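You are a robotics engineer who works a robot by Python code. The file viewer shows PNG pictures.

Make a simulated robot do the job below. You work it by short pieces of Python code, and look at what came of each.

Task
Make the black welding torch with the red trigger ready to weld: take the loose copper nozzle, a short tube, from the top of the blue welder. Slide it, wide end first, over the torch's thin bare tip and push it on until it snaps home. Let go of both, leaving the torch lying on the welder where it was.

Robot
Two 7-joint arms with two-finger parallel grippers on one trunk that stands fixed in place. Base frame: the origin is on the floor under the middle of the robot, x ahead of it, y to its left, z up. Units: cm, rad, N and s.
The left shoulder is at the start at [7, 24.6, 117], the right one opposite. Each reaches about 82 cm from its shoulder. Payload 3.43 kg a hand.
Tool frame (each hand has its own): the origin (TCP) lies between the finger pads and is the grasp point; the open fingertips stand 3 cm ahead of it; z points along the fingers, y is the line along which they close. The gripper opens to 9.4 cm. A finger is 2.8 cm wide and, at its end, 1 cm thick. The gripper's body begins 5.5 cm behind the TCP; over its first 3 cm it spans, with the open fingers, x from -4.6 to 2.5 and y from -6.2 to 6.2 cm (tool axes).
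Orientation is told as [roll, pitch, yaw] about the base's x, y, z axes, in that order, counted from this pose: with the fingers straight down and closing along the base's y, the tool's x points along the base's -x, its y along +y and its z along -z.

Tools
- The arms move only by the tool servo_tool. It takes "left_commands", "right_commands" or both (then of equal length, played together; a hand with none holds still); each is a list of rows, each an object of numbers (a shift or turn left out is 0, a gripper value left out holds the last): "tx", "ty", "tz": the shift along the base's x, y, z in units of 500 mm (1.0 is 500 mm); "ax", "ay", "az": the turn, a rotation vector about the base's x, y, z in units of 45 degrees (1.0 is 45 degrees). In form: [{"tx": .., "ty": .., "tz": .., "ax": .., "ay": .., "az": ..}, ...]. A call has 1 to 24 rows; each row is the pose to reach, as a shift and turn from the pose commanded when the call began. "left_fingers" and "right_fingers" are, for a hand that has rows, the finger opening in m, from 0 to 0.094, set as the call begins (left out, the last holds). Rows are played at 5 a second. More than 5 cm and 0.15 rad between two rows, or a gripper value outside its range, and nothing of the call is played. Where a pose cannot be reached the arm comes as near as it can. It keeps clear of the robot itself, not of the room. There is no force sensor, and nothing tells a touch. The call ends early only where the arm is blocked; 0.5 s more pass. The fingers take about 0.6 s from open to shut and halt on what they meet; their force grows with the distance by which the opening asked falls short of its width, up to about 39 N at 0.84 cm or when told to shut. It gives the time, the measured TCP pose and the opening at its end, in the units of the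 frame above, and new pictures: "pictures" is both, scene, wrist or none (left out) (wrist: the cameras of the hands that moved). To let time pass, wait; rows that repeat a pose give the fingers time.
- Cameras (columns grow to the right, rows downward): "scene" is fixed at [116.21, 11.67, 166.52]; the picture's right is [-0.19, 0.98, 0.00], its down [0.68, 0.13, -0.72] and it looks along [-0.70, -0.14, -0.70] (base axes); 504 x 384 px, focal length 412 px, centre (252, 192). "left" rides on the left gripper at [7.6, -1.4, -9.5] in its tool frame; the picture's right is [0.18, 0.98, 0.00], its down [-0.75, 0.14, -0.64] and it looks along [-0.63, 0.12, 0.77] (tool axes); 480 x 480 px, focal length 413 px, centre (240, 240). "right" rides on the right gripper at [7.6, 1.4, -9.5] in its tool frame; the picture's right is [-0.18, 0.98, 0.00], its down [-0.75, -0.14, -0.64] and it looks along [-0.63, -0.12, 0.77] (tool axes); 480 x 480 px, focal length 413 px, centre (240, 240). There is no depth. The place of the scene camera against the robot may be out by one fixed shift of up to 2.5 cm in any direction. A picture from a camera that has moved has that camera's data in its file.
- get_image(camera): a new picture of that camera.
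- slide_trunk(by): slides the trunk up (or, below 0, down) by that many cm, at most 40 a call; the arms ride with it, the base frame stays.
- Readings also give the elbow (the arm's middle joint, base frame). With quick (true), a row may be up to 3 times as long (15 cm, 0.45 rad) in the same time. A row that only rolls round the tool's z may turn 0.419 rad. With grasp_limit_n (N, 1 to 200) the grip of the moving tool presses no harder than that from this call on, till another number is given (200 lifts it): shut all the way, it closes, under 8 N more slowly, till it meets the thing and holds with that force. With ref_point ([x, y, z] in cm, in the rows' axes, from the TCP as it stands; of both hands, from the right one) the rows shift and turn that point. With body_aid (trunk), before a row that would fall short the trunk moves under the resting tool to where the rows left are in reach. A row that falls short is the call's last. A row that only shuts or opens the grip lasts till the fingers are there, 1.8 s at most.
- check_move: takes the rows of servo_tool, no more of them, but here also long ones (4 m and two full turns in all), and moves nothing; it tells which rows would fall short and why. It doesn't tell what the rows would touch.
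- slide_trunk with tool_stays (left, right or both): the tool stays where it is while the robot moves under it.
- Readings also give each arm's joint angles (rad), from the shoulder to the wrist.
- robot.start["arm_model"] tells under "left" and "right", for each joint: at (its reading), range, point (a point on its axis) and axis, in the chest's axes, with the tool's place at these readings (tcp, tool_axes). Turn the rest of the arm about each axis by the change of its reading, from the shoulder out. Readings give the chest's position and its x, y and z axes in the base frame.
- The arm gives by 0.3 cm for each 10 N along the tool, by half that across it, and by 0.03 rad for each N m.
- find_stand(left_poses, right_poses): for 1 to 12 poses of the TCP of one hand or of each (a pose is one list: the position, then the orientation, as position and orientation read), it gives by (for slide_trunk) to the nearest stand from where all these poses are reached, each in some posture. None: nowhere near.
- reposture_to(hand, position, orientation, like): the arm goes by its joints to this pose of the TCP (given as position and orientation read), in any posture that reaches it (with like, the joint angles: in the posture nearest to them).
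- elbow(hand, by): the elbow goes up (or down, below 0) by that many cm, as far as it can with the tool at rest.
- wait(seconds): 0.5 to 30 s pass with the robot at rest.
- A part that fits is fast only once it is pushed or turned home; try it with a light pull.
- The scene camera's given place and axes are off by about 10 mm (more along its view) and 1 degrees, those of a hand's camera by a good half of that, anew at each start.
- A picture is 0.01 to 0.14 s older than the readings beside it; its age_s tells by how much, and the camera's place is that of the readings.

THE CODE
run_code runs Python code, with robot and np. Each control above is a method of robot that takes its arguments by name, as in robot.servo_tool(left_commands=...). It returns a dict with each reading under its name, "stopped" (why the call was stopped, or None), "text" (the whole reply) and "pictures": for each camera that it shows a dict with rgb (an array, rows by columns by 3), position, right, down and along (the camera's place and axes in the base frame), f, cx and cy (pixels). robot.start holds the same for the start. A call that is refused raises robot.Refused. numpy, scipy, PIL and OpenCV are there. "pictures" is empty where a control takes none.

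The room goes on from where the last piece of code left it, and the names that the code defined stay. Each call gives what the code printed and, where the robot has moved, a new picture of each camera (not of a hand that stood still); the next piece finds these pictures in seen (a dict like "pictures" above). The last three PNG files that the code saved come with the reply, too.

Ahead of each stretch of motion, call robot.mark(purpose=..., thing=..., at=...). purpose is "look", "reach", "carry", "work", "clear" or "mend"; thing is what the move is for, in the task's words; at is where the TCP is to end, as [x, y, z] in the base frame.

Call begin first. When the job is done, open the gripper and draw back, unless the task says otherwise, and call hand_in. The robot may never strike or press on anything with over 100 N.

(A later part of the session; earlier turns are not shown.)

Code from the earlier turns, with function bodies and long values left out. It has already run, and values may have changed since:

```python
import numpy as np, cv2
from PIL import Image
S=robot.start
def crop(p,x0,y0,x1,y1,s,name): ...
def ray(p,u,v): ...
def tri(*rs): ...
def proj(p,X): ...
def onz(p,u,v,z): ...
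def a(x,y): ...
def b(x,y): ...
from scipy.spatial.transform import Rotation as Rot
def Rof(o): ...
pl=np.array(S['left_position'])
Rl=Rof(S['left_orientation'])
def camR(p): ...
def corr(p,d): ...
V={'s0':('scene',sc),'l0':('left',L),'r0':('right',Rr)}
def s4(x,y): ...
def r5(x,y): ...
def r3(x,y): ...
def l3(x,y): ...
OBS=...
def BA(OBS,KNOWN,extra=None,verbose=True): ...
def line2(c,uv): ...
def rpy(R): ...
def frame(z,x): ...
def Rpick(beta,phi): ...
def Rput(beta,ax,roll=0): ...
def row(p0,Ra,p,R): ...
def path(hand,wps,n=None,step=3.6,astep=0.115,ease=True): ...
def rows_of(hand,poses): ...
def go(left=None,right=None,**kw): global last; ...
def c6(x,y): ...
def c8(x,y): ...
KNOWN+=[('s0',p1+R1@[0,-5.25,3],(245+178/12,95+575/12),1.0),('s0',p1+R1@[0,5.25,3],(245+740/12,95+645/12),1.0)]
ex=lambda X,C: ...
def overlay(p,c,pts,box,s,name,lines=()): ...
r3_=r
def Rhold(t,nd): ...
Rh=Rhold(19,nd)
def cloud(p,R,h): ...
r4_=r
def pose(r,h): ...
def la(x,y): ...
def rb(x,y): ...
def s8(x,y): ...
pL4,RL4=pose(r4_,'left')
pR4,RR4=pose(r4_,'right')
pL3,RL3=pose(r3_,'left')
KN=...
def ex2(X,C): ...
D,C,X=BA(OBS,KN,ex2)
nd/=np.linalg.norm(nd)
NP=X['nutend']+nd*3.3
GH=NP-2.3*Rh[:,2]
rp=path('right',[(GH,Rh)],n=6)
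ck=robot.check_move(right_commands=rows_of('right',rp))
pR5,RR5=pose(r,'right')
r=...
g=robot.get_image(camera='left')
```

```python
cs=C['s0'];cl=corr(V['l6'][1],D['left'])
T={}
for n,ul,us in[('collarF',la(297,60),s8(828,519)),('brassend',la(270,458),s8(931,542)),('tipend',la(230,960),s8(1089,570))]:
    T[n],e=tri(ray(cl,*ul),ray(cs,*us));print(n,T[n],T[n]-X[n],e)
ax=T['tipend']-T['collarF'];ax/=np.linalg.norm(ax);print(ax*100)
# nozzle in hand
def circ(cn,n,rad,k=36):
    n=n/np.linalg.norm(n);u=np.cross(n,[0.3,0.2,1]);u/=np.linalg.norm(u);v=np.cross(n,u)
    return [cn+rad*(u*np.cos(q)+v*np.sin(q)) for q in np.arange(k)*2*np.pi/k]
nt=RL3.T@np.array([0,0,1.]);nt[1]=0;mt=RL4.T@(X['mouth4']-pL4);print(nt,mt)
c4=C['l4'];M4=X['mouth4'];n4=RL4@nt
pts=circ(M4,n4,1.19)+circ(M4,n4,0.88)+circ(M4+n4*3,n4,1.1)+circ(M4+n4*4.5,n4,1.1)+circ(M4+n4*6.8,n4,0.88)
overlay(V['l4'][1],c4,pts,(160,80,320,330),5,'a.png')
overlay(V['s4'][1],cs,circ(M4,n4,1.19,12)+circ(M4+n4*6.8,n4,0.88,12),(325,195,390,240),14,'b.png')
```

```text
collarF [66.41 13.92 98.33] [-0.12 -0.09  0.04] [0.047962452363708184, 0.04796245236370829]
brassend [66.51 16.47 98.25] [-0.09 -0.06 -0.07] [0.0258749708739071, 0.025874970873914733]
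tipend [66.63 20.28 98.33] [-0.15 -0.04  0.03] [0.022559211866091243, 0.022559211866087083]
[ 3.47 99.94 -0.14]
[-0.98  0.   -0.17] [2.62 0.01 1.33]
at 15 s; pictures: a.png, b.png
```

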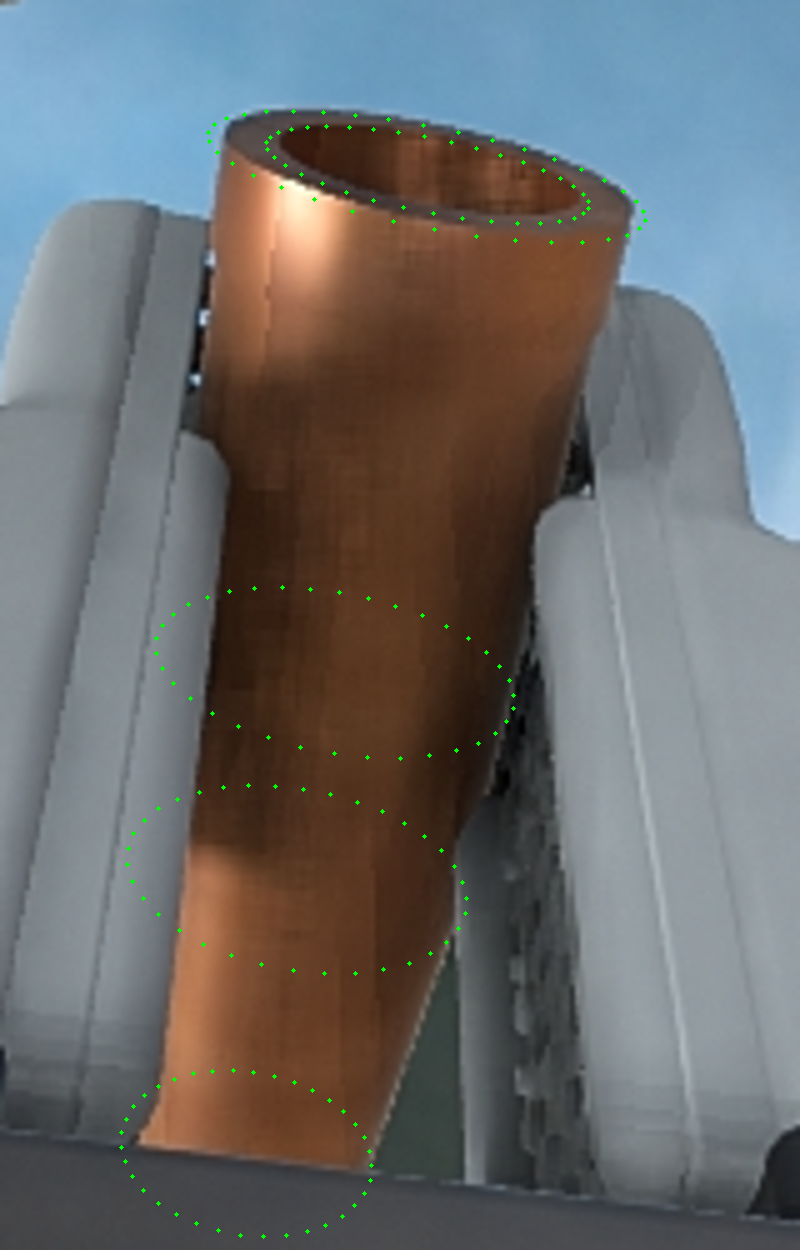

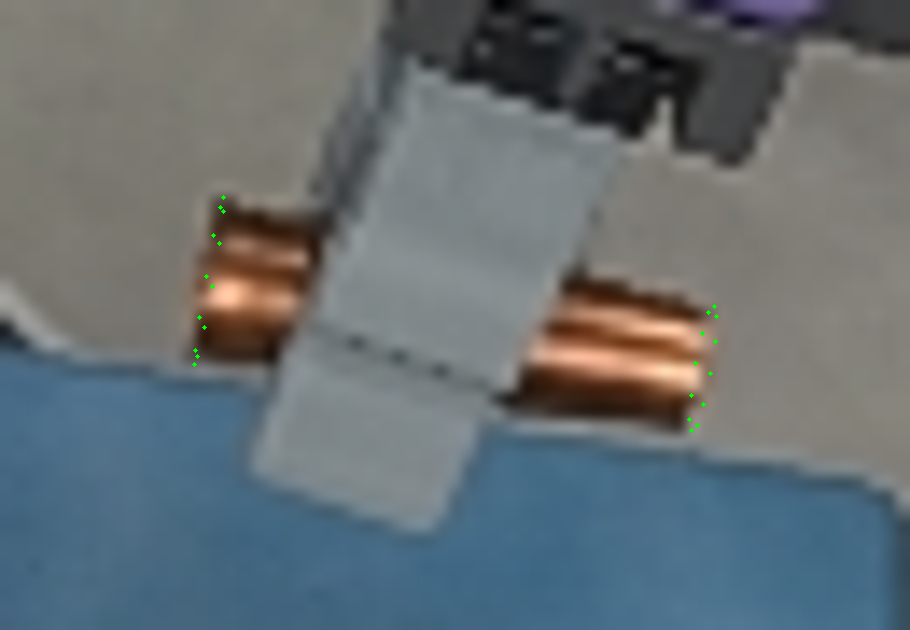

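```python
ax[2]=0;ax/=np.linalg.norm(ax)
AX0=(T['collarF']+T['brassend']+T['tipend'])/3;AX0=AX0+ax*((T['collarF']-AX0)@ax)
nt/=np.linalg.norm(nt)
Rq=Rput(80,ax,-15)
v=np.cross(Rq@nt,ax);Rq=Rot.from_rotvec(v).as_matrix()@Rq;print(np.degrees(v))
def tcp_for(s,off=(0,0,0)): return AX0+ax*s-Rq@mt+np.array(off)
print('tip s',(T['tipend']-AX0)@ax,'brass s',(T['brassend']-AX0)@ax)
PRE=tcp_for(8.35);print(PRE)
lp=path('left',[(PRE+[-1.6,-0.3,3.6],Rq),(PRE,Rq)],n=8)
for p,R in lp:
    cl_=cloud(p,R,'left');m=p+R@mt
    print(p,'mouth',m,'bottle gap',round((np.linalg.norm(cl_[:,:2]-[66.2,44.5],axis=1)-11.2).min(),1))
ck=robot.check_move(left_commands=rows_of('left',lp+[(tcp_for(-1),Rq)]));print(ck['text'])
if 'every row' in ck['text']:
    robot.mark(purpose='carry',thing='copper nozzle',at=PRE.tolist())
    r=go(left=lp)
```

```text
[ 0.04 -0.    0.01]
tip s 6.366239176411659 brass s 2.5524503595004235
[66.59 25.08 99.13]
[ 61.48  19.55 105.45] mouth [ 61.58  16.73 104.63] bottle gap 7.9
[ 62.39  21.45 105.12] mouth [ 62.49  18.62 104.3 ] bottle gap 5.8
[ 63.26  23.   104.53] mouth [ 63.36  20.18 103.71] bottle gap 4.0
[ 64.08  24.13 103.76] mouth [ 64.19  21.3  102.93] bottle gap 2.7
[ 64.86  24.73 102.89] mouth [ 64.97  21.91 102.06] bottle gap 1.8
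[ 65.59  24.94 101.73] mouth [ 65.7   22.12 100.91] bottle gap 1.3
[ 66.27  25.06 100.06] mouth [66.38 22.24 99.23] bottle gap 0.9
[66.59 25.08 99.13] mouth [66.7  22.26 98.3 ] bottle gap 0.7
every row is in reach
t: 17.5
left_position: [66.65, 25.19, 99.37]
left_orientation: [-0.267, 0.167, 1.491]
left_gripper_width: 2.16
left_joint angles: [1.333, 0.672, 1.984, 1.189, -1.264, -1.721, 2.496]
left_elbow: [31.16, 40.42, 112.47]
right_position: [69.83, 0.54, 100.45]
right_orientation: [-0.334, -0.001, 1.951]
right_gripper_width: 1.65
right_joint angles: [1.62, -0.059, 1.496, 0.6, -1.145, -1.477, -0.85]
right_elbow: [35.59, -20.04, 118.29]
left joints allow a turn about the tool's z of: [5.411, -0.524]
trunk travel left (down, up): [-75.0, 9.0]
chest position: [0.07, -0.03, 117.12]
chest axes: [[1.0, 0.0, -0.0002], [0.0, 1.0, -0.0002], [0.0002, 0.0002, 1.0]]
left err [0.06 0.11 0.24] deg [ 0.04 -0.08  0.03]
right err [ 0.01  0.07 -0.  ] deg [ 0.1  -0.11  0.07]
at 18 s; pictures: scene, left
```

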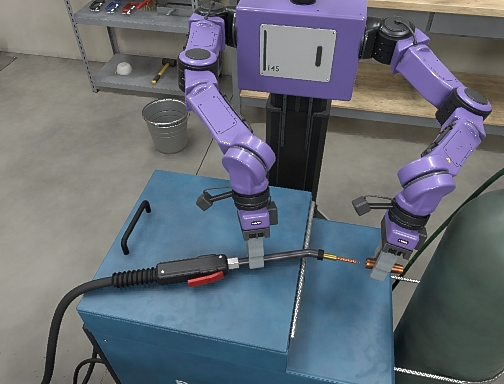

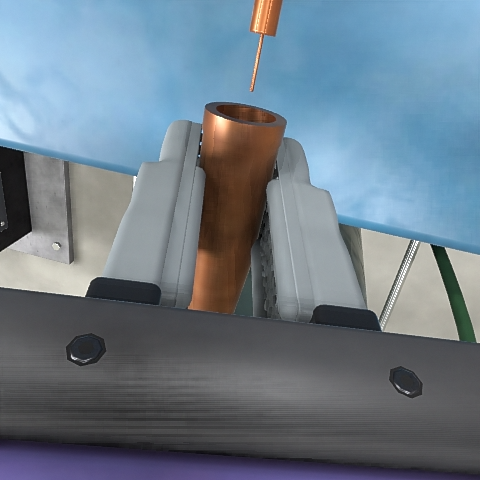

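```python
r7_=r;V['l7']=('left',seen['left']);V['s7']=('scene',seen['scene'])
c7=corr(seen['left'],D['left']);p7,R7=pose(r,'left')
pts=[AX0+ax*s for s in np.arange(0,16,0.5)]
overlay(seen['left'],c7,pts,(180,0,320,150),7,'a.png')
overlay(seen['scene'],cs,pts,(310,235,420,290),12,'b.png')
crop(seen['scene'],310,235,420,290,12,'c.png')
print('mouth',p7+R7@mt,'want',AX0+ax*8.35, 'axis',R7@nt*100)
```

```text
mouth [66.76 22.37 98.54] want [66.7  22.26 98.3 ] axis [ 3.42 99.94  0.08]
at 18 s; pictures: a.png, b.png, c.png
```

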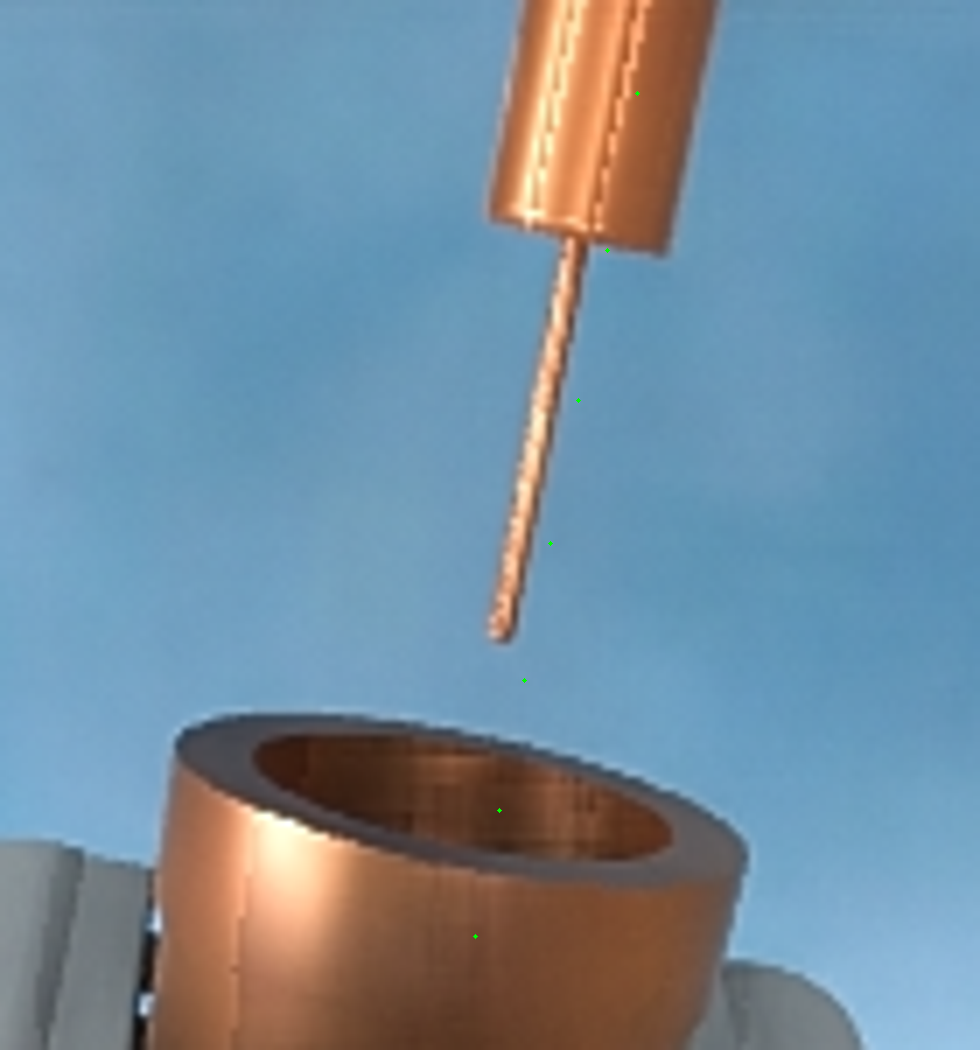

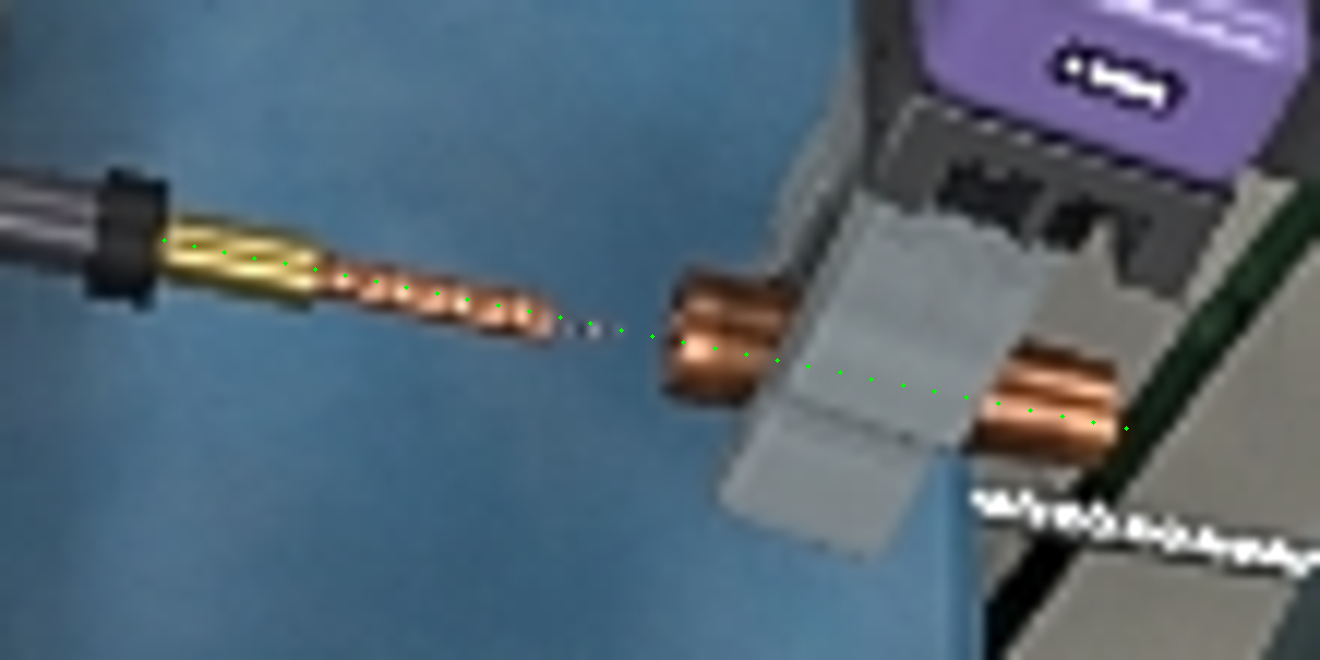

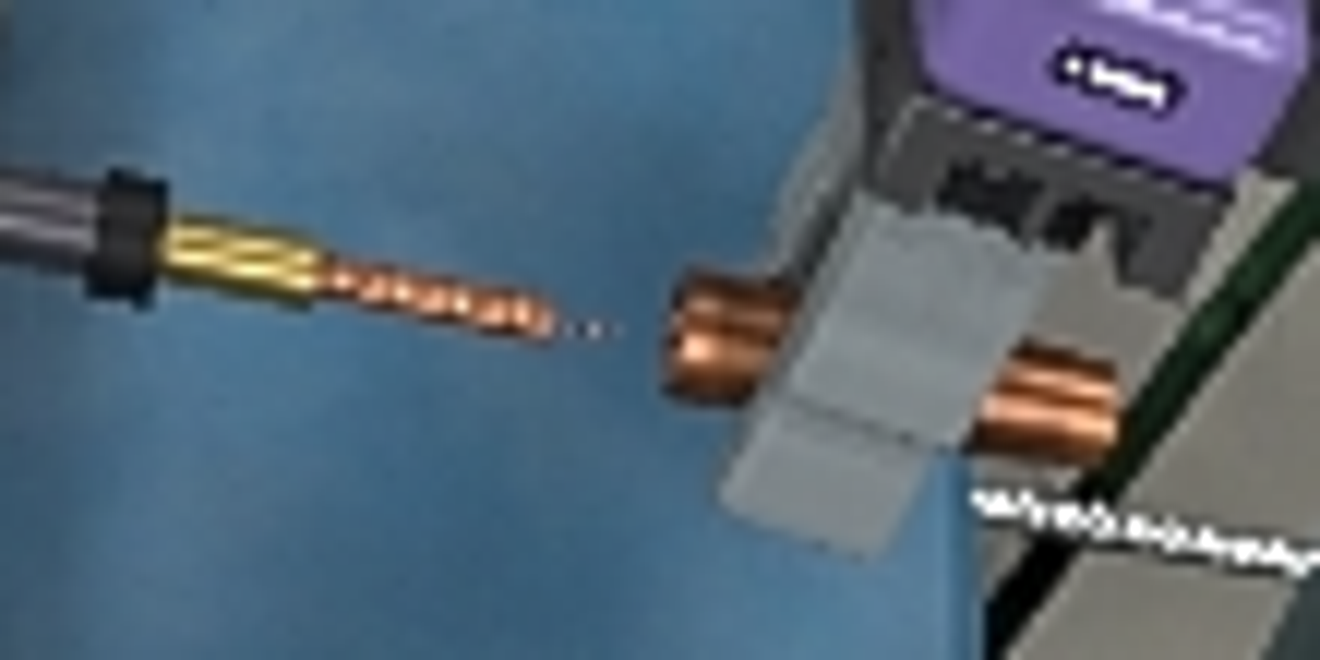

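```python
off=np.array([0.0,0,-0.22])
lp=[(tcp_for(s,off),Rq) for s in(7.9,7.0,5.9,4.8,3.8,3.2)]
robot.mark(purpose='work',thing='copper nozzle',at=lp[-1][0].tolist())
r=go(left=lp)
p8,R8=pose(r,'left');print('mouth',p8+R8@mt,'want',AX0+ax*3.2)
```

```text
t: 19.4
left_position: [66.47, 19.83, 98.94]
left_orientation: [-0.267, 0.167, 1.491]
left_gripper_width: 2.16
left_joint angles: [1.354, 0.592, 1.939, 1.206, -1.288, -1.705, 2.594]
left_elbow: [32.1, 38.69, 112.51]
right_position: [69.83, 0.54, 100.44]
right_orientation: [-0.334, -0.001, 1.953]
right_gripper_width: 1.65
right_joint angles: [1.623, -0.059, 1.497, 0.6, -1.141, -1.482, -0.848]
right_elbow: [35.67, -19.83, 118.31]
left joints allow a turn about the tool's z of: [5.585, -0.349]
trunk travel left (down, up): [-75.0, 9.0]
chest position: [0.09, 0.02, 116.89]
chest axes: [[1.0, 0.0, -0.0002], [0.0, 1.0, -0.0001], [0.0002, 0.0001, 1.0]]
left err [ 0.06 -0.1   0.03] deg [ 0.04 -0.08  0.03]
right err [ 0.01  0.07 -0.01] deg [ 0.1  -0.11  0.18]
mouth [66.58 17.01 98.11] want [66.52 17.11 98.3 ]
at 19 s; pictures: scene, left
```

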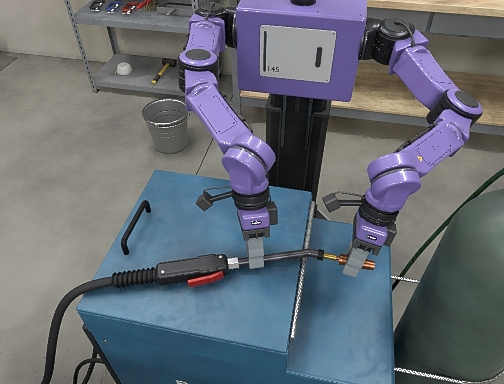

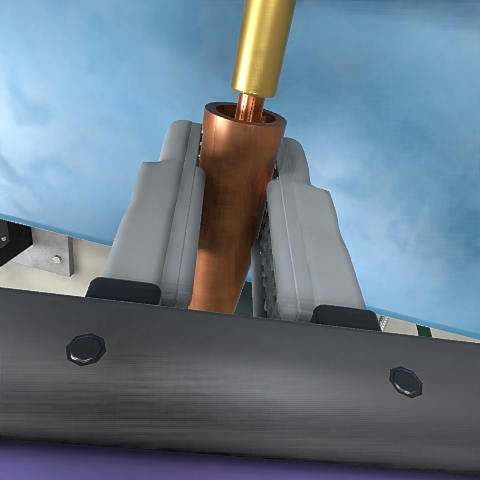

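```python
r8_=r;V['l8']=('left',seen['left']);V['s8']=('scene',seen['scene'])
c8_=corr(seen['left'],D['left'])
overlay(seen['left'],c8_,pts,(180,0,320,150),7,'a.png')
overlay(seen['scene'],cs,pts,(300,235,400,290),12,'b.png')
```

```text
at 19 s; pictures: a.png, b.png
```

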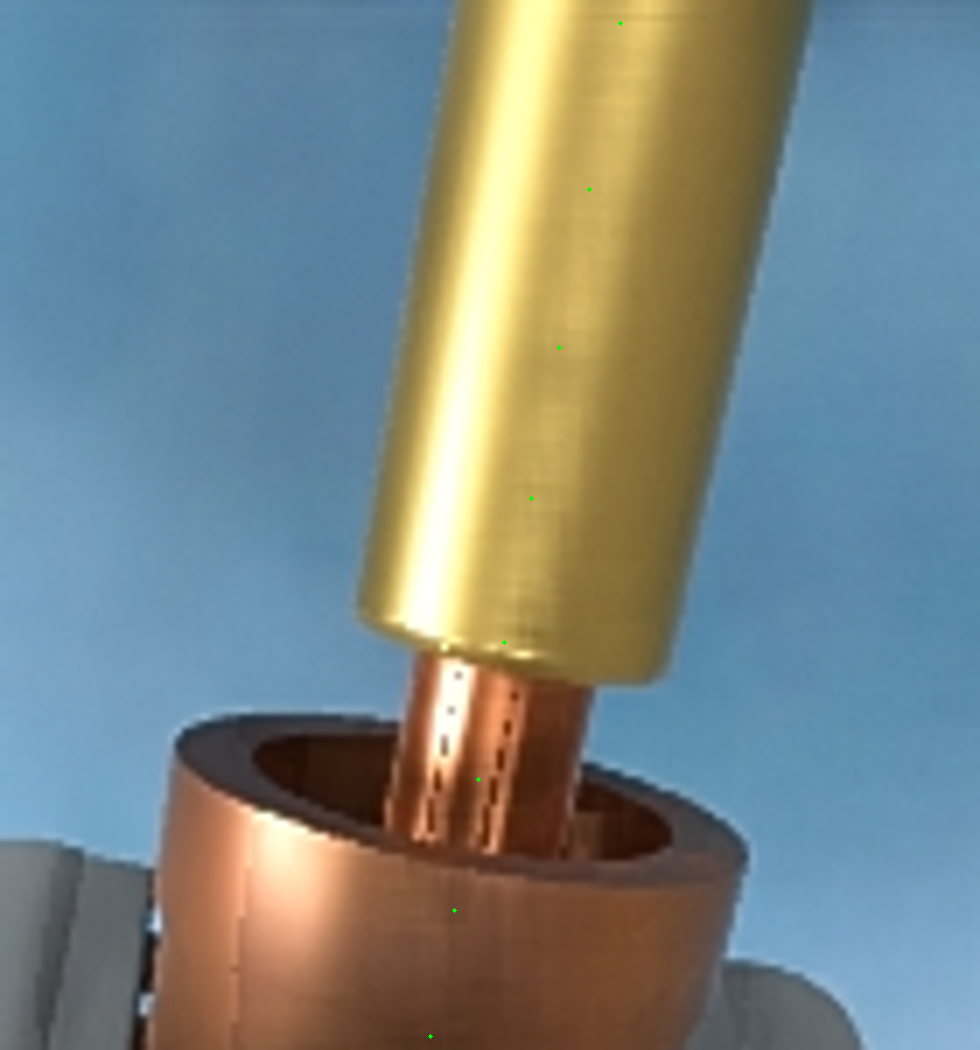

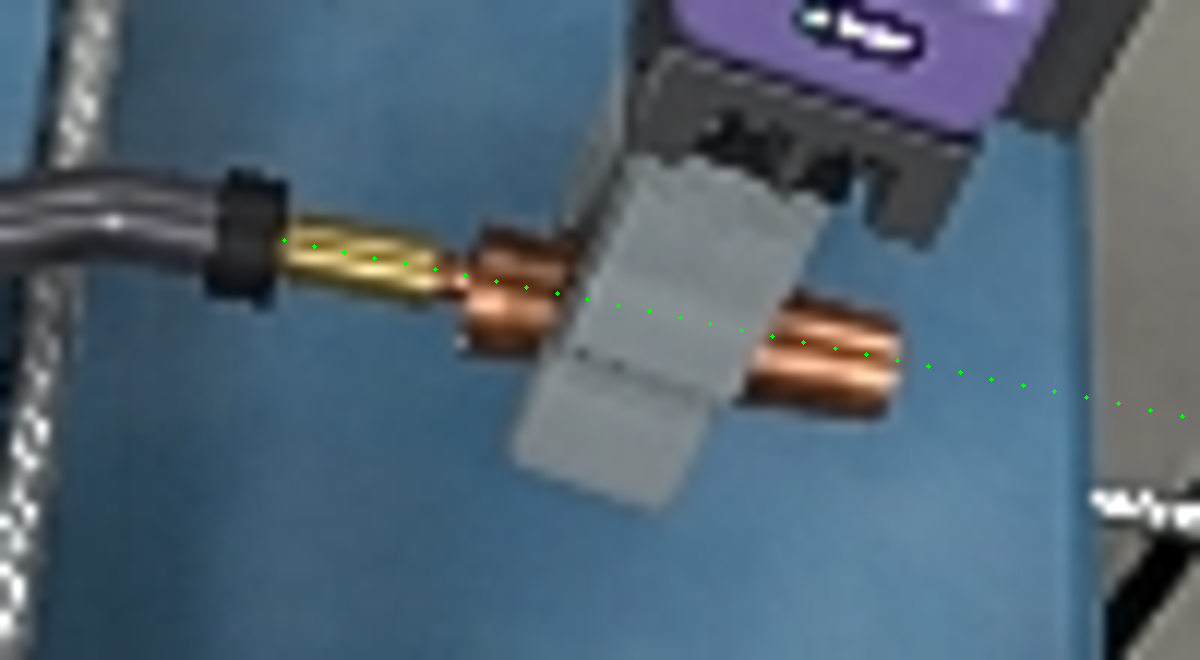

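```python
off=np.array([-0.07,0,-0.05])
lp=[(tcp_for(s,off),Rq) for s in(3.1,2.8,2.3,1.7,1.2,0.9)]
robot.mark(purpose='work',thing='copper nozzle',at=lp[-1][0].tolist())
r=go(left=lp,pictures='both')
p9,R9=pose(r,'left');print('mouth',p9+R9@mt,'want',AX0+ax*0.9)
r9_=r;V['l9']=('left',r['pictures']['left']);V['s9']=('scene',r['pictures']['scene'])
overlay(V['l9'][1],corr(V['l9'][1],D['left']),pts,(180,0,320,150),7,'a.png')
overlay(V['s9'][1],cs,pts,(300,235,400,290),12,'b.png')
```

```text
t: 21.1
left_position: [66.36, 18.05, 99.11]
left_orientation: [-0.264, 0.164, 1.495]
left_gripper_width: 2.16
left_joint angles: [1.347, 0.562, 1.944, 1.218, -1.311, -1.716, 2.641]
left_elbow: [32.94, 37.89, 112.38]
right_position: [69.85, 0.22, 100.46]
right_orientation: [-0.329, 0.003, 1.959]
right_gripper_width: 1.65
right_joint angles: [1.62, -0.054, 1.496, 0.602, -1.143, -1.484, -0.86]
right_elbow: [35.64, -19.91, 118.41]
left joints allow a turn about the tool's z of: [5.585, -0.349]
trunk travel left (down, up): [-75.0, 9.0]
chest position: [0.06, 0.11, 117.2]
chest axes: [[1.0, 0.0003, 0.0001], [-0.0003, 1.0, -0.0006], [-0.0001, 0.0006, 1.0]]
left err [0.1  0.41 0.03] deg [0.23 0.07 0.23]
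right err [ 0.03 -0.25  0.01] deg [-0.22  0.07  0.52]
mouth [66.48 15.23 98.27] want [66.44 14.82 98.3 ]
at 21 s; pictures: scene, left, a.png, b.png
```

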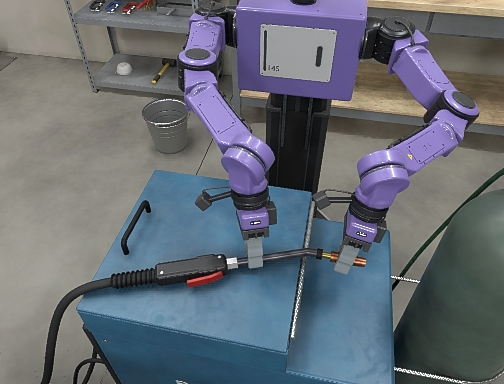

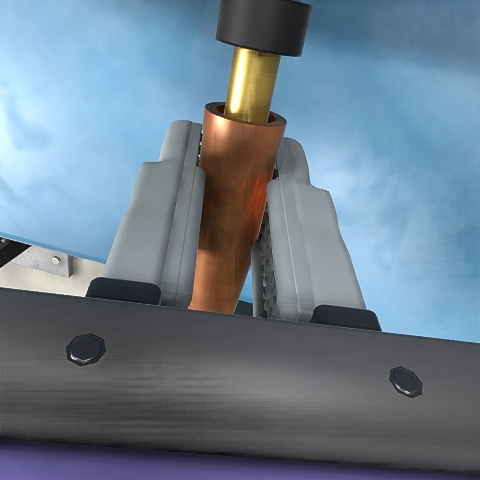

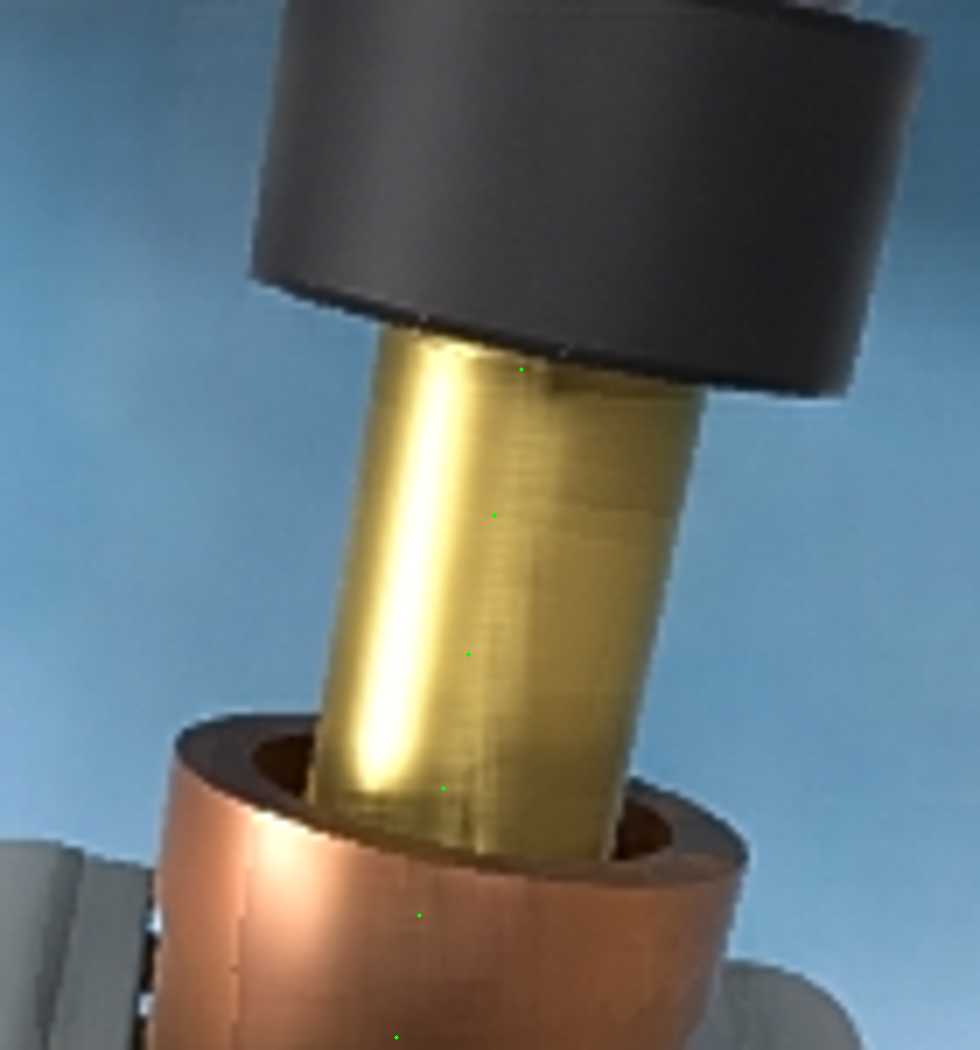

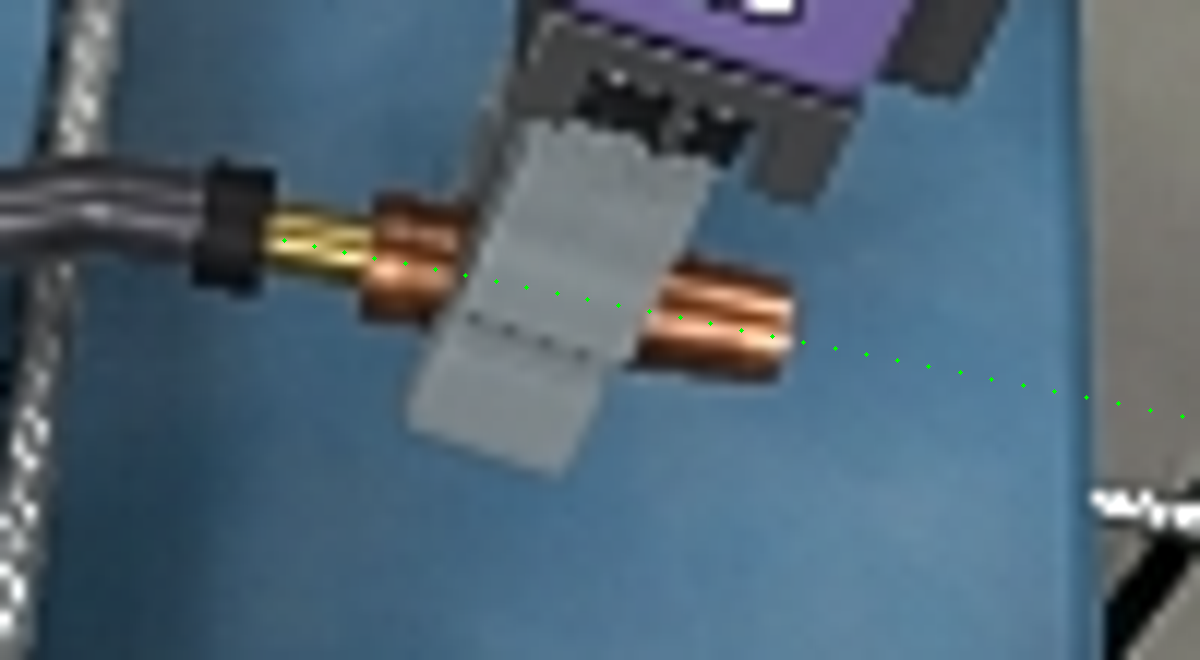

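```python
def centers(p,cols,s0=None):
    im=p['rgb'].astype(float);out=[]
    for u in cols:
        a0=proj(cs,AX0);a1=proj(cs,AX0+ax*10);vc=a0[1]+(u+0.5-a0[0])*(a1[1]-a0[1])/(a1[0]-a0[0])
        v0=int(vc)-10;col=im[v0:v0+21,u]
        bl=(col[:,2]-col[:,0])/(col.sum(1)+1e-6)
        bg=np.interp(np.arange(21),[1,19],[bl[:3].mean(),bl[-3:].mean()])
        w=np.clip((bg-bl)/0.3,0,1);w[w<0.12]=0
        out.append((u,round((w*(np.arange(21)+v0+0.5)).sum()/w.sum()-vc,2),round(w.sum(),1)))
    return out
for k,cols in(('s6',range(318,356,2)),('s7',list(range(324,356,3))+list(range(367,372))+list(range(396,402))),('s8',list(range(324,346))+list(range(366,374))),('s9',list(range(318,338))+list(range(357,365)))):
    print(k,[(u,float(c),float(w)) for u,c,w in centers(V[k][1],cols)])
def edges(p,rows,x0,x1):
    im=p['rgb'].astype(float);o=[]
    for v in rows:
        l=im[v,x0:x1];bl=(l[:,2]-l[:,0])
        g=np.diff(bl);i=np.argmin(g);j=np.argmax(g)
        f=lambda i,s:(lambda w:(w*np.arange(i-2,i+3)).sum()/w.sum()+1+x0)(np.clip(s*g[i-2:i+3],0,None))
        o.append((v+0.5,f(i,-1),f(j,1)))
    return np.array(o)
def cylfit(p,E,rad=None):
    c=corr(p,D['left']);ns=[]
    for k in(1,2):
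        co=np.polyfit(E[:,0],E[:,k],1);d1=ray(c,np.polyval(co,E[0,0]),E[0,0])[1];d2=ray(c,np.polyval(co,E[-1,0]),E[-1,0])[1]
        n=np.cross(d1,d2);ns.append(n/np.linalg.norm(n))
    u=ns[0]-ax*(ns[0]@ax);v=ns[1]-ax*(ns[1]@ax)
    half=np.arccos(u@v/np.linalg.norm(u)/np.linalg.norm(v))/2
    w=AX0-c['position'];w-=ax*(w@ax)
    return np.sin(half),np.linalg.norm(w)*np.sin(half)*2,np.linalg.norm(w)
for k,rows,x0,x1 in(('l4',range(20,70),128,185),('l6',range(20,70),128,185),('l8',range(5,82),220,310),('l9',range(60,98),215,295)):
    print(k,cylfit(V[k][1],edges(V[k][1],rows,x0,x1)))
c=corr(V['l9'][1],D['left']);w=p9+R9@mt-c['position'];w-=ax*(w@ax);print('mouth dist',np.linalg.norm(w))
```

```text
s6 [(318, -0.29, 4.3), (320, -0.16, 5.4), (322, -0.34, 6.0), (324, 0.04, 6.8), (326, 0.21, 6.8), (328, 0.19, 6.9), (330, 0.18, 6.7), (332, 0.21, 6.7), (334, -0.04, 6.5), (336, -0.03, 5.6), (338, 0.1, 4.7), (340, 0.02, 4.5), (342, 0.07, 5.0), (344, 0.03, 4.7), (346, 0.2, 5.0), (348, 0.12, 4.8), (350, 0.2, 4.8), (352, 0.27, 4.8), (354, 0.09, 4.3)]
s7 [(324, 0.35, 6.5), (327, 0.29, 6.6), (330, 0.35, 6.6), (333, 0.25, 6.7), (336, 0.1, 5.4), (339, 0.47, 4.3), (342, 0.21, 4.9), (345, 0.44, 5.0), (348, 0.44, 4.6), (351, 0.47, 4.7), (354, 0.49, 4.3), (367, -0.48, 11.3), (368, -0.83, 11.8), (369, -1.0, 11.4), (370, -1.15, 10.9), (371, -1.24, 10.6), (396, -0.62, 8.7), (397, -0.73, 8.6), (398, -0.73, 8.2), (399, -0.65, 7.4), (400, 0.24, 8.7), (401, -0.34, 7.9)]
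s8 [(324, 0.29, 6.7), (325, 0.33, 6.7), (326, 0.38, 6.7), (327, 0.34, 6.9), (328, 0.3, 6.8), (329, 0.33, 6.7), (330, 0.35, 6.7), (331, 0.38, 6.8), (332, 0.25, 6.8), (333, 0.27, 6.9), (334, 0.25, 6.6), (335, 0.24, 6.2), (336, 0.11, 5.6), (337, 0.83, 5.7), (338, 1.68, 7.3), (339, 1.73, 9.7), (340, 1.15, 11.0), (341, 0.77, 11.6), (342, 0.73, 11.3), (343, 0.6, 10.7), (344, 0.27, 10.1), (345, -0.42, 8.8), (366, 0.95, 9.4), (367, 0.88, 9.4), (368, 0.62, 10.0), (369, 0.67, 10.0), (370, 0.73, 9.8), (371, 0.75, 9.6), (372, 0.65, 9.1), (373, 0.4, 8.1)]
s9 [(318, -0.1, 4.3), (319, -0.81, 4.8), (320, -0.59, 5.2), (321, -0.49, 6.4), (322, -0.24, 6.7), (323, -0.61, 7.3), (324, -0.35, 6.9), (325, -0.38, 6.8), (326, -0.34, 6.8), (327, -0.34, 6.8), (328, -0.17, 7.0), (329, 0.21, 7.8), (330, 0.49, 9.2), (331, 0.18, 10.6), (332, -0.18, 11.3), (333, -0.43, 11.5), (334, -0.65, 10.8), (335, -0.75, 10.5), (336, -1.07, 9.6), (337, -1.97, 8.1), (357, -0.35, 9.3), (358, -0.59, 9.8), (359, -0.6, 10.1), (360, -0.61, 10.0), (361, -0.63, 9.9), (362, -0.62, 9.6), (363, -0.68, 9.2), (364, -1.06, 8.5)]
l4 (np.float64(0.039256810098565346), np.float64(1.5055121106788145), np.float64(19.175171223780023))
l6 (np.float64(0.04413635124447764), np.float64(1.6838672126222183), np.float64(19.075741029146634))
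l8 (np.float64(0.05528125441643679), np.float64(1.227212364292592), np.float64(11.099715240250633))
l9 (np.float64(0.008960655740126347), np.float64(0.20322580615558178), np.float64(11.339895876454921))
mouth dist 11.374046702591562
at 21 s; pictures: none, as the robot has not moved
```

```python
off=np.array([-0.12,0,-0.05])
lp=[(tcp_for(s,off),Rq) for s in(0.75,0.55,0.35)]
robot.mark(purpose='work',thing='copper nozzle',at=lp[-1][0].tolist())
r=go(left=lp,pictures='both')
def show(r):
    p,R=pose(r,'left');print('mouth s',(p+R@mt-AX0)@ax, p+R@mt)
    crop(r['pictures']['left'],180,0,320,180,6,'a.png');crop(r['pictures']['scene'],225,225,385,290,8,'b.png')
show(r)
```

```text
t: 22.1
left_position: [66.28, 17.76, 99.14]
left_orientation: [-0.263, 0.158, 1.497]
left_gripper_width: 2.16
left_joint angles: [1.353, 0.553, 1.936, 1.216, -1.312, -1.717, 2.651]
left_elbow: [32.69, 37.58, 112.49]
right_position: [69.84, -0.0, 100.44]
right_orientation: [-0.328, 0.009, 1.959]
right_gripper_width: 1.65
right_joint angles: [1.62, -0.052, 1.496, 0.6, -1.143, -1.487, -0.864]
right_elbow: [35.64, -19.91, 118.41]
left joints allow a turn about the tool's z of: [5.585, -0.349]
trunk travel left (down, up): [-75.0, 9.0]
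chest position: [0.06, 0.12, 117.2]
chest axes: [[1.0, 0.0, 0.0001], [0.0, 1.0, -0.0007], [-0.0001, 0.0007, 1.0]]
left err [0.09 0.67 0.06] deg [0.57 0.1  0.34]
right err [ 0.02 -0.47 -0.01] deg [-0.56 -0.    0.52]
mouth s 1.0322876110279715 [66.41 14.95 98.29]
at 22 s; pictures: scene, left, a.png, b.png
```

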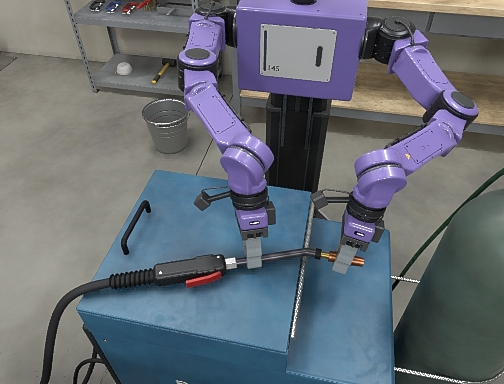

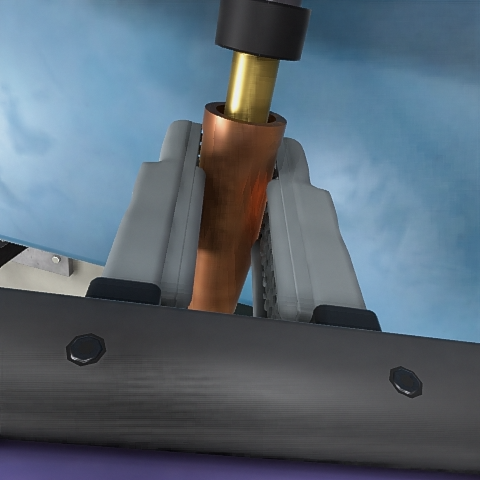

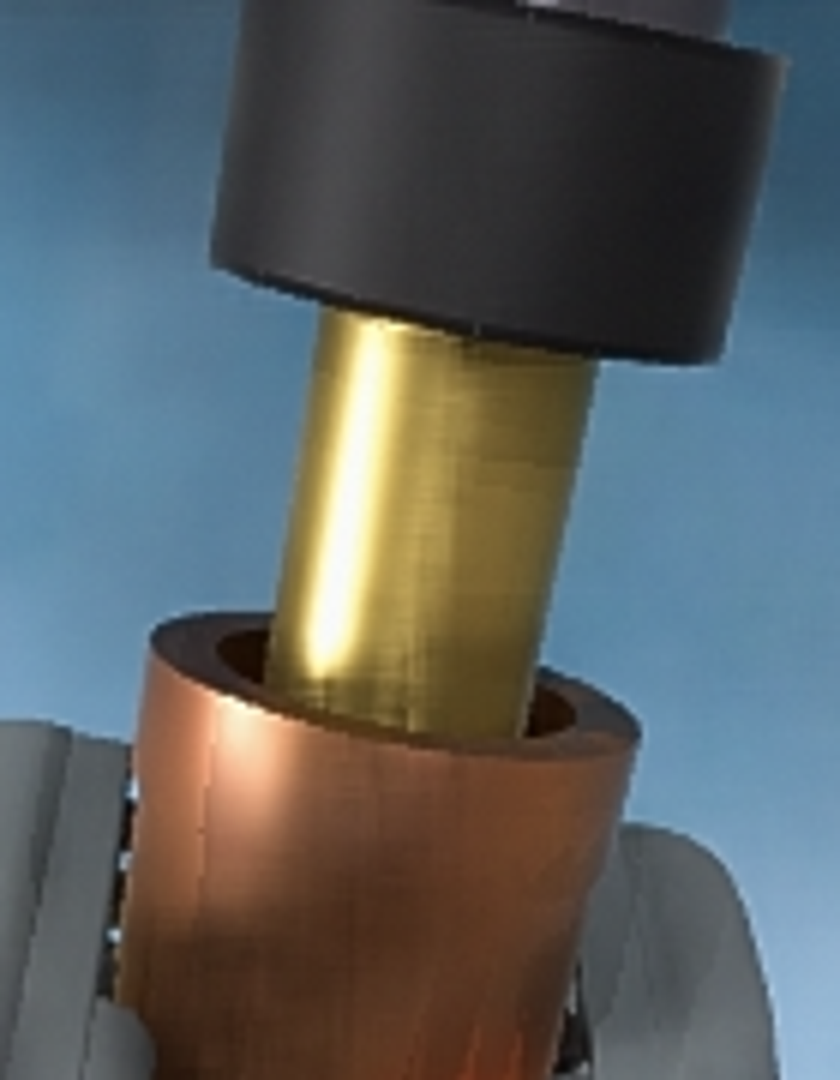

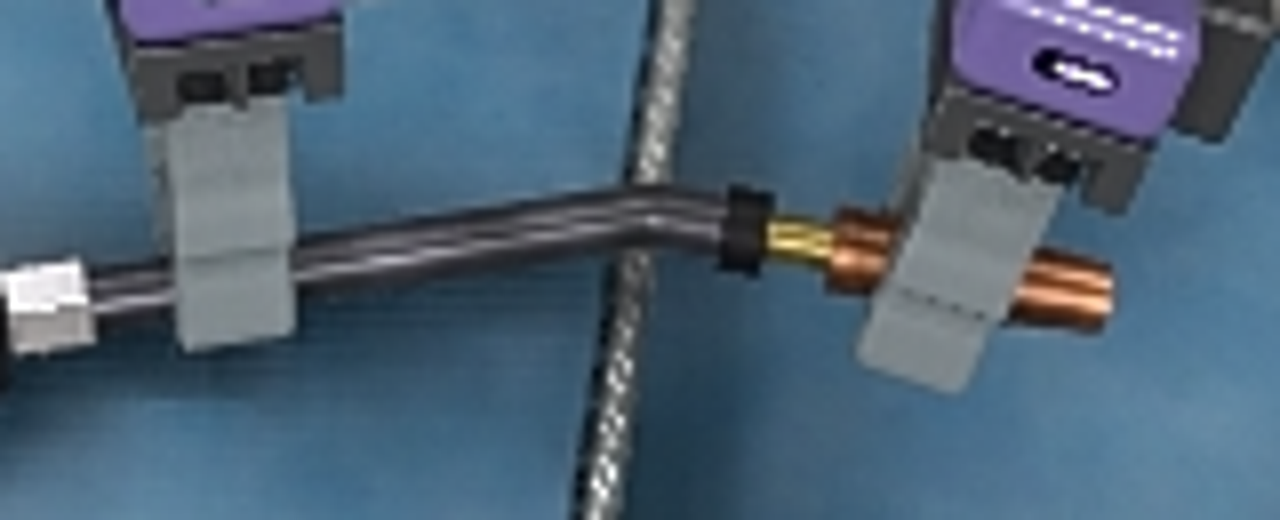

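```python
r10_=r;V['l10']=('left',r['pictures']['left']);V['s10']=('scene',r['pictures']['scene'])
im=np.mean([V[k][1]['rgb'].astype(float) for k in('l4','l6','l7')],0)[95:135,198:292]
im=np.clip(im/150,0,1)**0.7*255
Image.fromarray(im.astype(np.uint8)).resize((94*14,40*14),Image.BICUBIC).save('a.png')
im=np.vstack([V[k][1]['rgb'][30:140,195:315] for k in('l9','l10')])
Image.fromarray(im).resize((120*6,220*6),Image.BICUBIC).save('b.png')
im=np.vstack([V[k][1]['rgb'][243:275,305:385] for k in('s8','s9','s10')])
Image.fromarray(im).resize((80*13,96*13),Image.LANCZOS).save('c.png')
print([(u,float(c),float(w)) for u,c,w in centers(V['s10'][1],list(range(316,338))+list(range(355,364)))])
```

```text
[(316, 0.13, 4.2), (317, -0.17, 4.8), (318, -0.64, 4.6), (319, -0.64, 5.7), (320, -0.04, 6.9), (321, -0.03, 6.7), (322, -0.3, 7.2), (323, -0.17, 7.0), (324, -0.18, 6.8), (325, -0.23, 6.9), (326, -0.21, 6.8), (327, 0.27, 7.7), (328, 0.49, 9.0), (329, 0.42, 10.4), (330, -0.07, 11.3), (331, -0.31, 11.5), (332, -0.44, 10.9), (333, -0.65, 10.4), (334, -1.04, 9.7), (335, -1.71, 8.2), (336, -2.71, 6.0), (337, -4.13, 2.0), (355, -0.33, 9.2), (356, -0.64, 9.8), (357, -0.59, 9.8), (358, -0.62, 9.9), (359, -0.54, 9.9), (360, -0.64, 9.8), (361, -0.68, 9.5), (362, -0.9, 8.4), (363, -1.25, 6.5)]
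at 22 s; pictures: a.png, b.png, c.png
```

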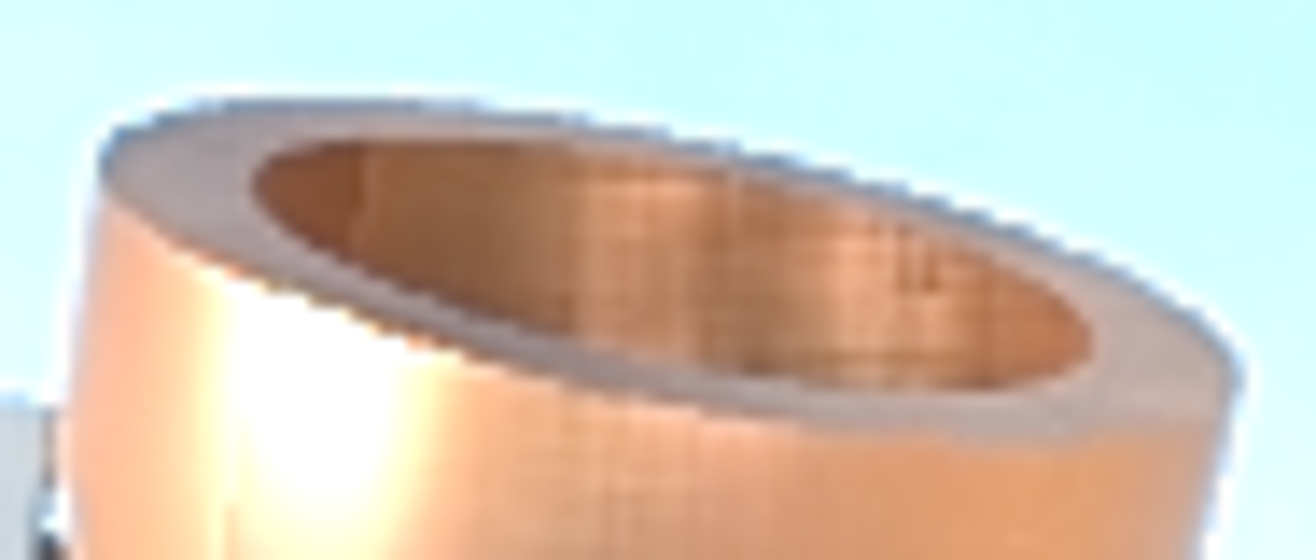

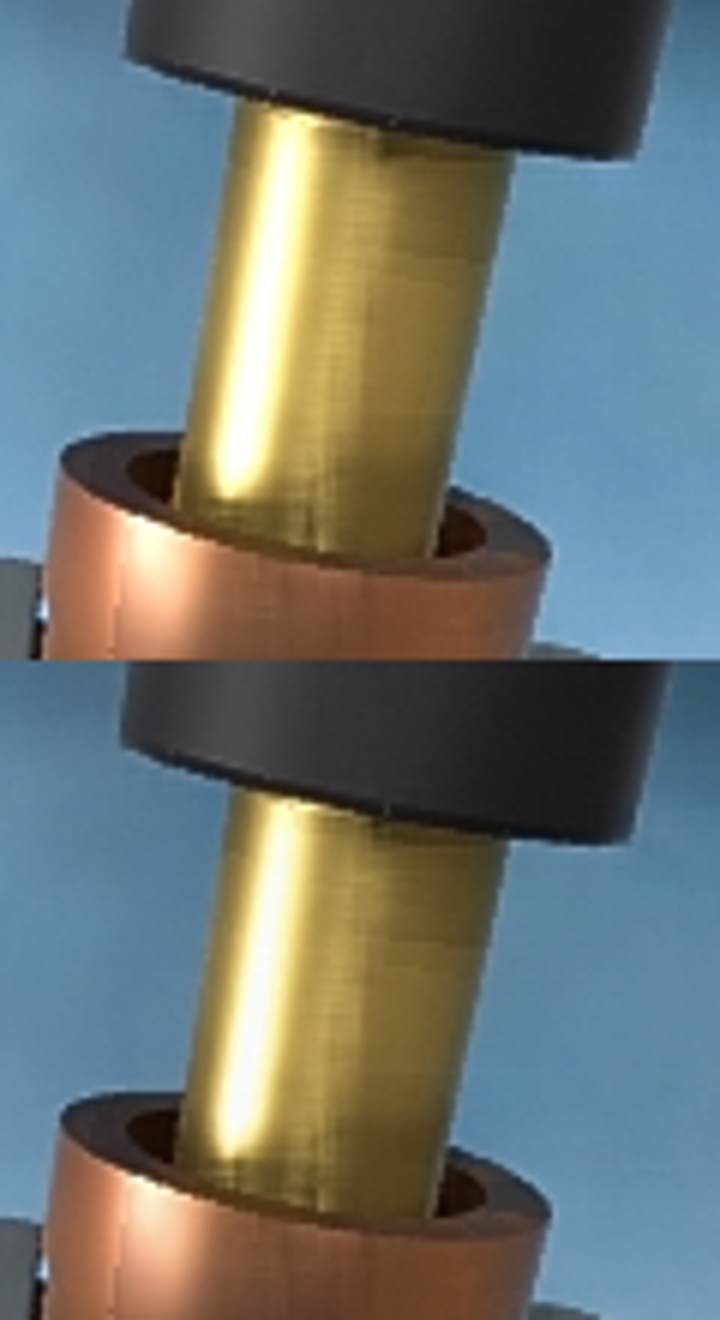

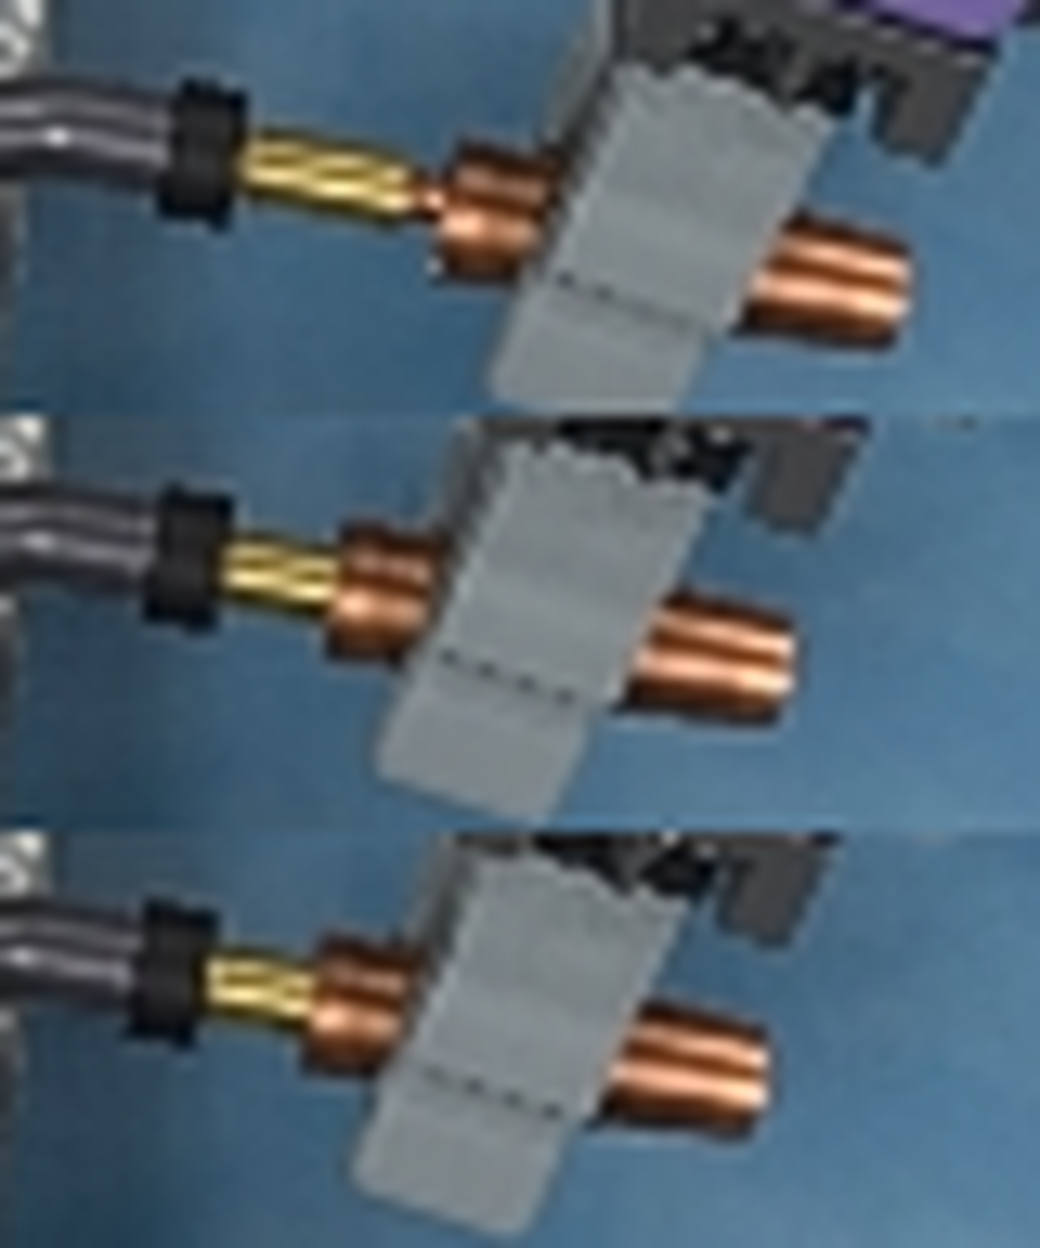

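```python
def pose_for(s,off,rv=(0,0,0),twist=0):
    R=Rot.from_rotvec(np.radians(rv)).as_matrix()@Rot.from_rotvec(ax*np.radians(twist)).as_matrix()@Rq
    piv=mt+nt*0.9
    return AX0+ax*(s+0.9)+np.array(off)-R@piv,R
lp=[pose_for(s,off,np.array([-0.6,0,0.7])*k) for s,k in((0.25,0.5),(0.05,1),(-0.15,1))]
robot.mark(purpose='work',thing='copper nozzle',at=lp[-1][0].tolist())
r=go(left=lp,pictures='both');show(r)
```

```text
t: 23.3
left_position: [66.21, 17.26, 99.1]
left_orientation: [-0.257, 0.166, 1.514]
left_gripper_width: 2.16
left_joint angles: [1.356, 0.546, 1.93, 1.215, -1.307, -1.714, 2.672]
left_elbow: [32.9, 37.14, 112.61]
right_position: [69.92, -0.11, 100.47]
right_orientation: [-0.325, 0.011, 1.96]
right_gripper_width: 1.65
right_joint angles: [1.62, -0.054, 1.494, 0.597, -1.145, -1.491, -0.866]
right_elbow: [35.64, -19.91, 118.41]
left joints allow a turn about the tool's z of: [5.585, -0.349]
trunk travel left (down, up): [-75.0, 9.0]
chest position: [0.12, -0.0, 117.03]
chest axes: [[1.0, -0.0002, -0.0001], [0.0002, 1.0, -0.0001], [0.0001, 0.0001, 1.0]]
left err [0.06 0.67 0.04] deg [0.73 0.49 0.55]
right err [ 0.1  -0.58  0.02] deg [-0.73  0.12  0.58]
mouth s 0.5274679247758326 [66.38 14.45 98.27]
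at 23 s; pictures: scene, left, a.png, b.png
```

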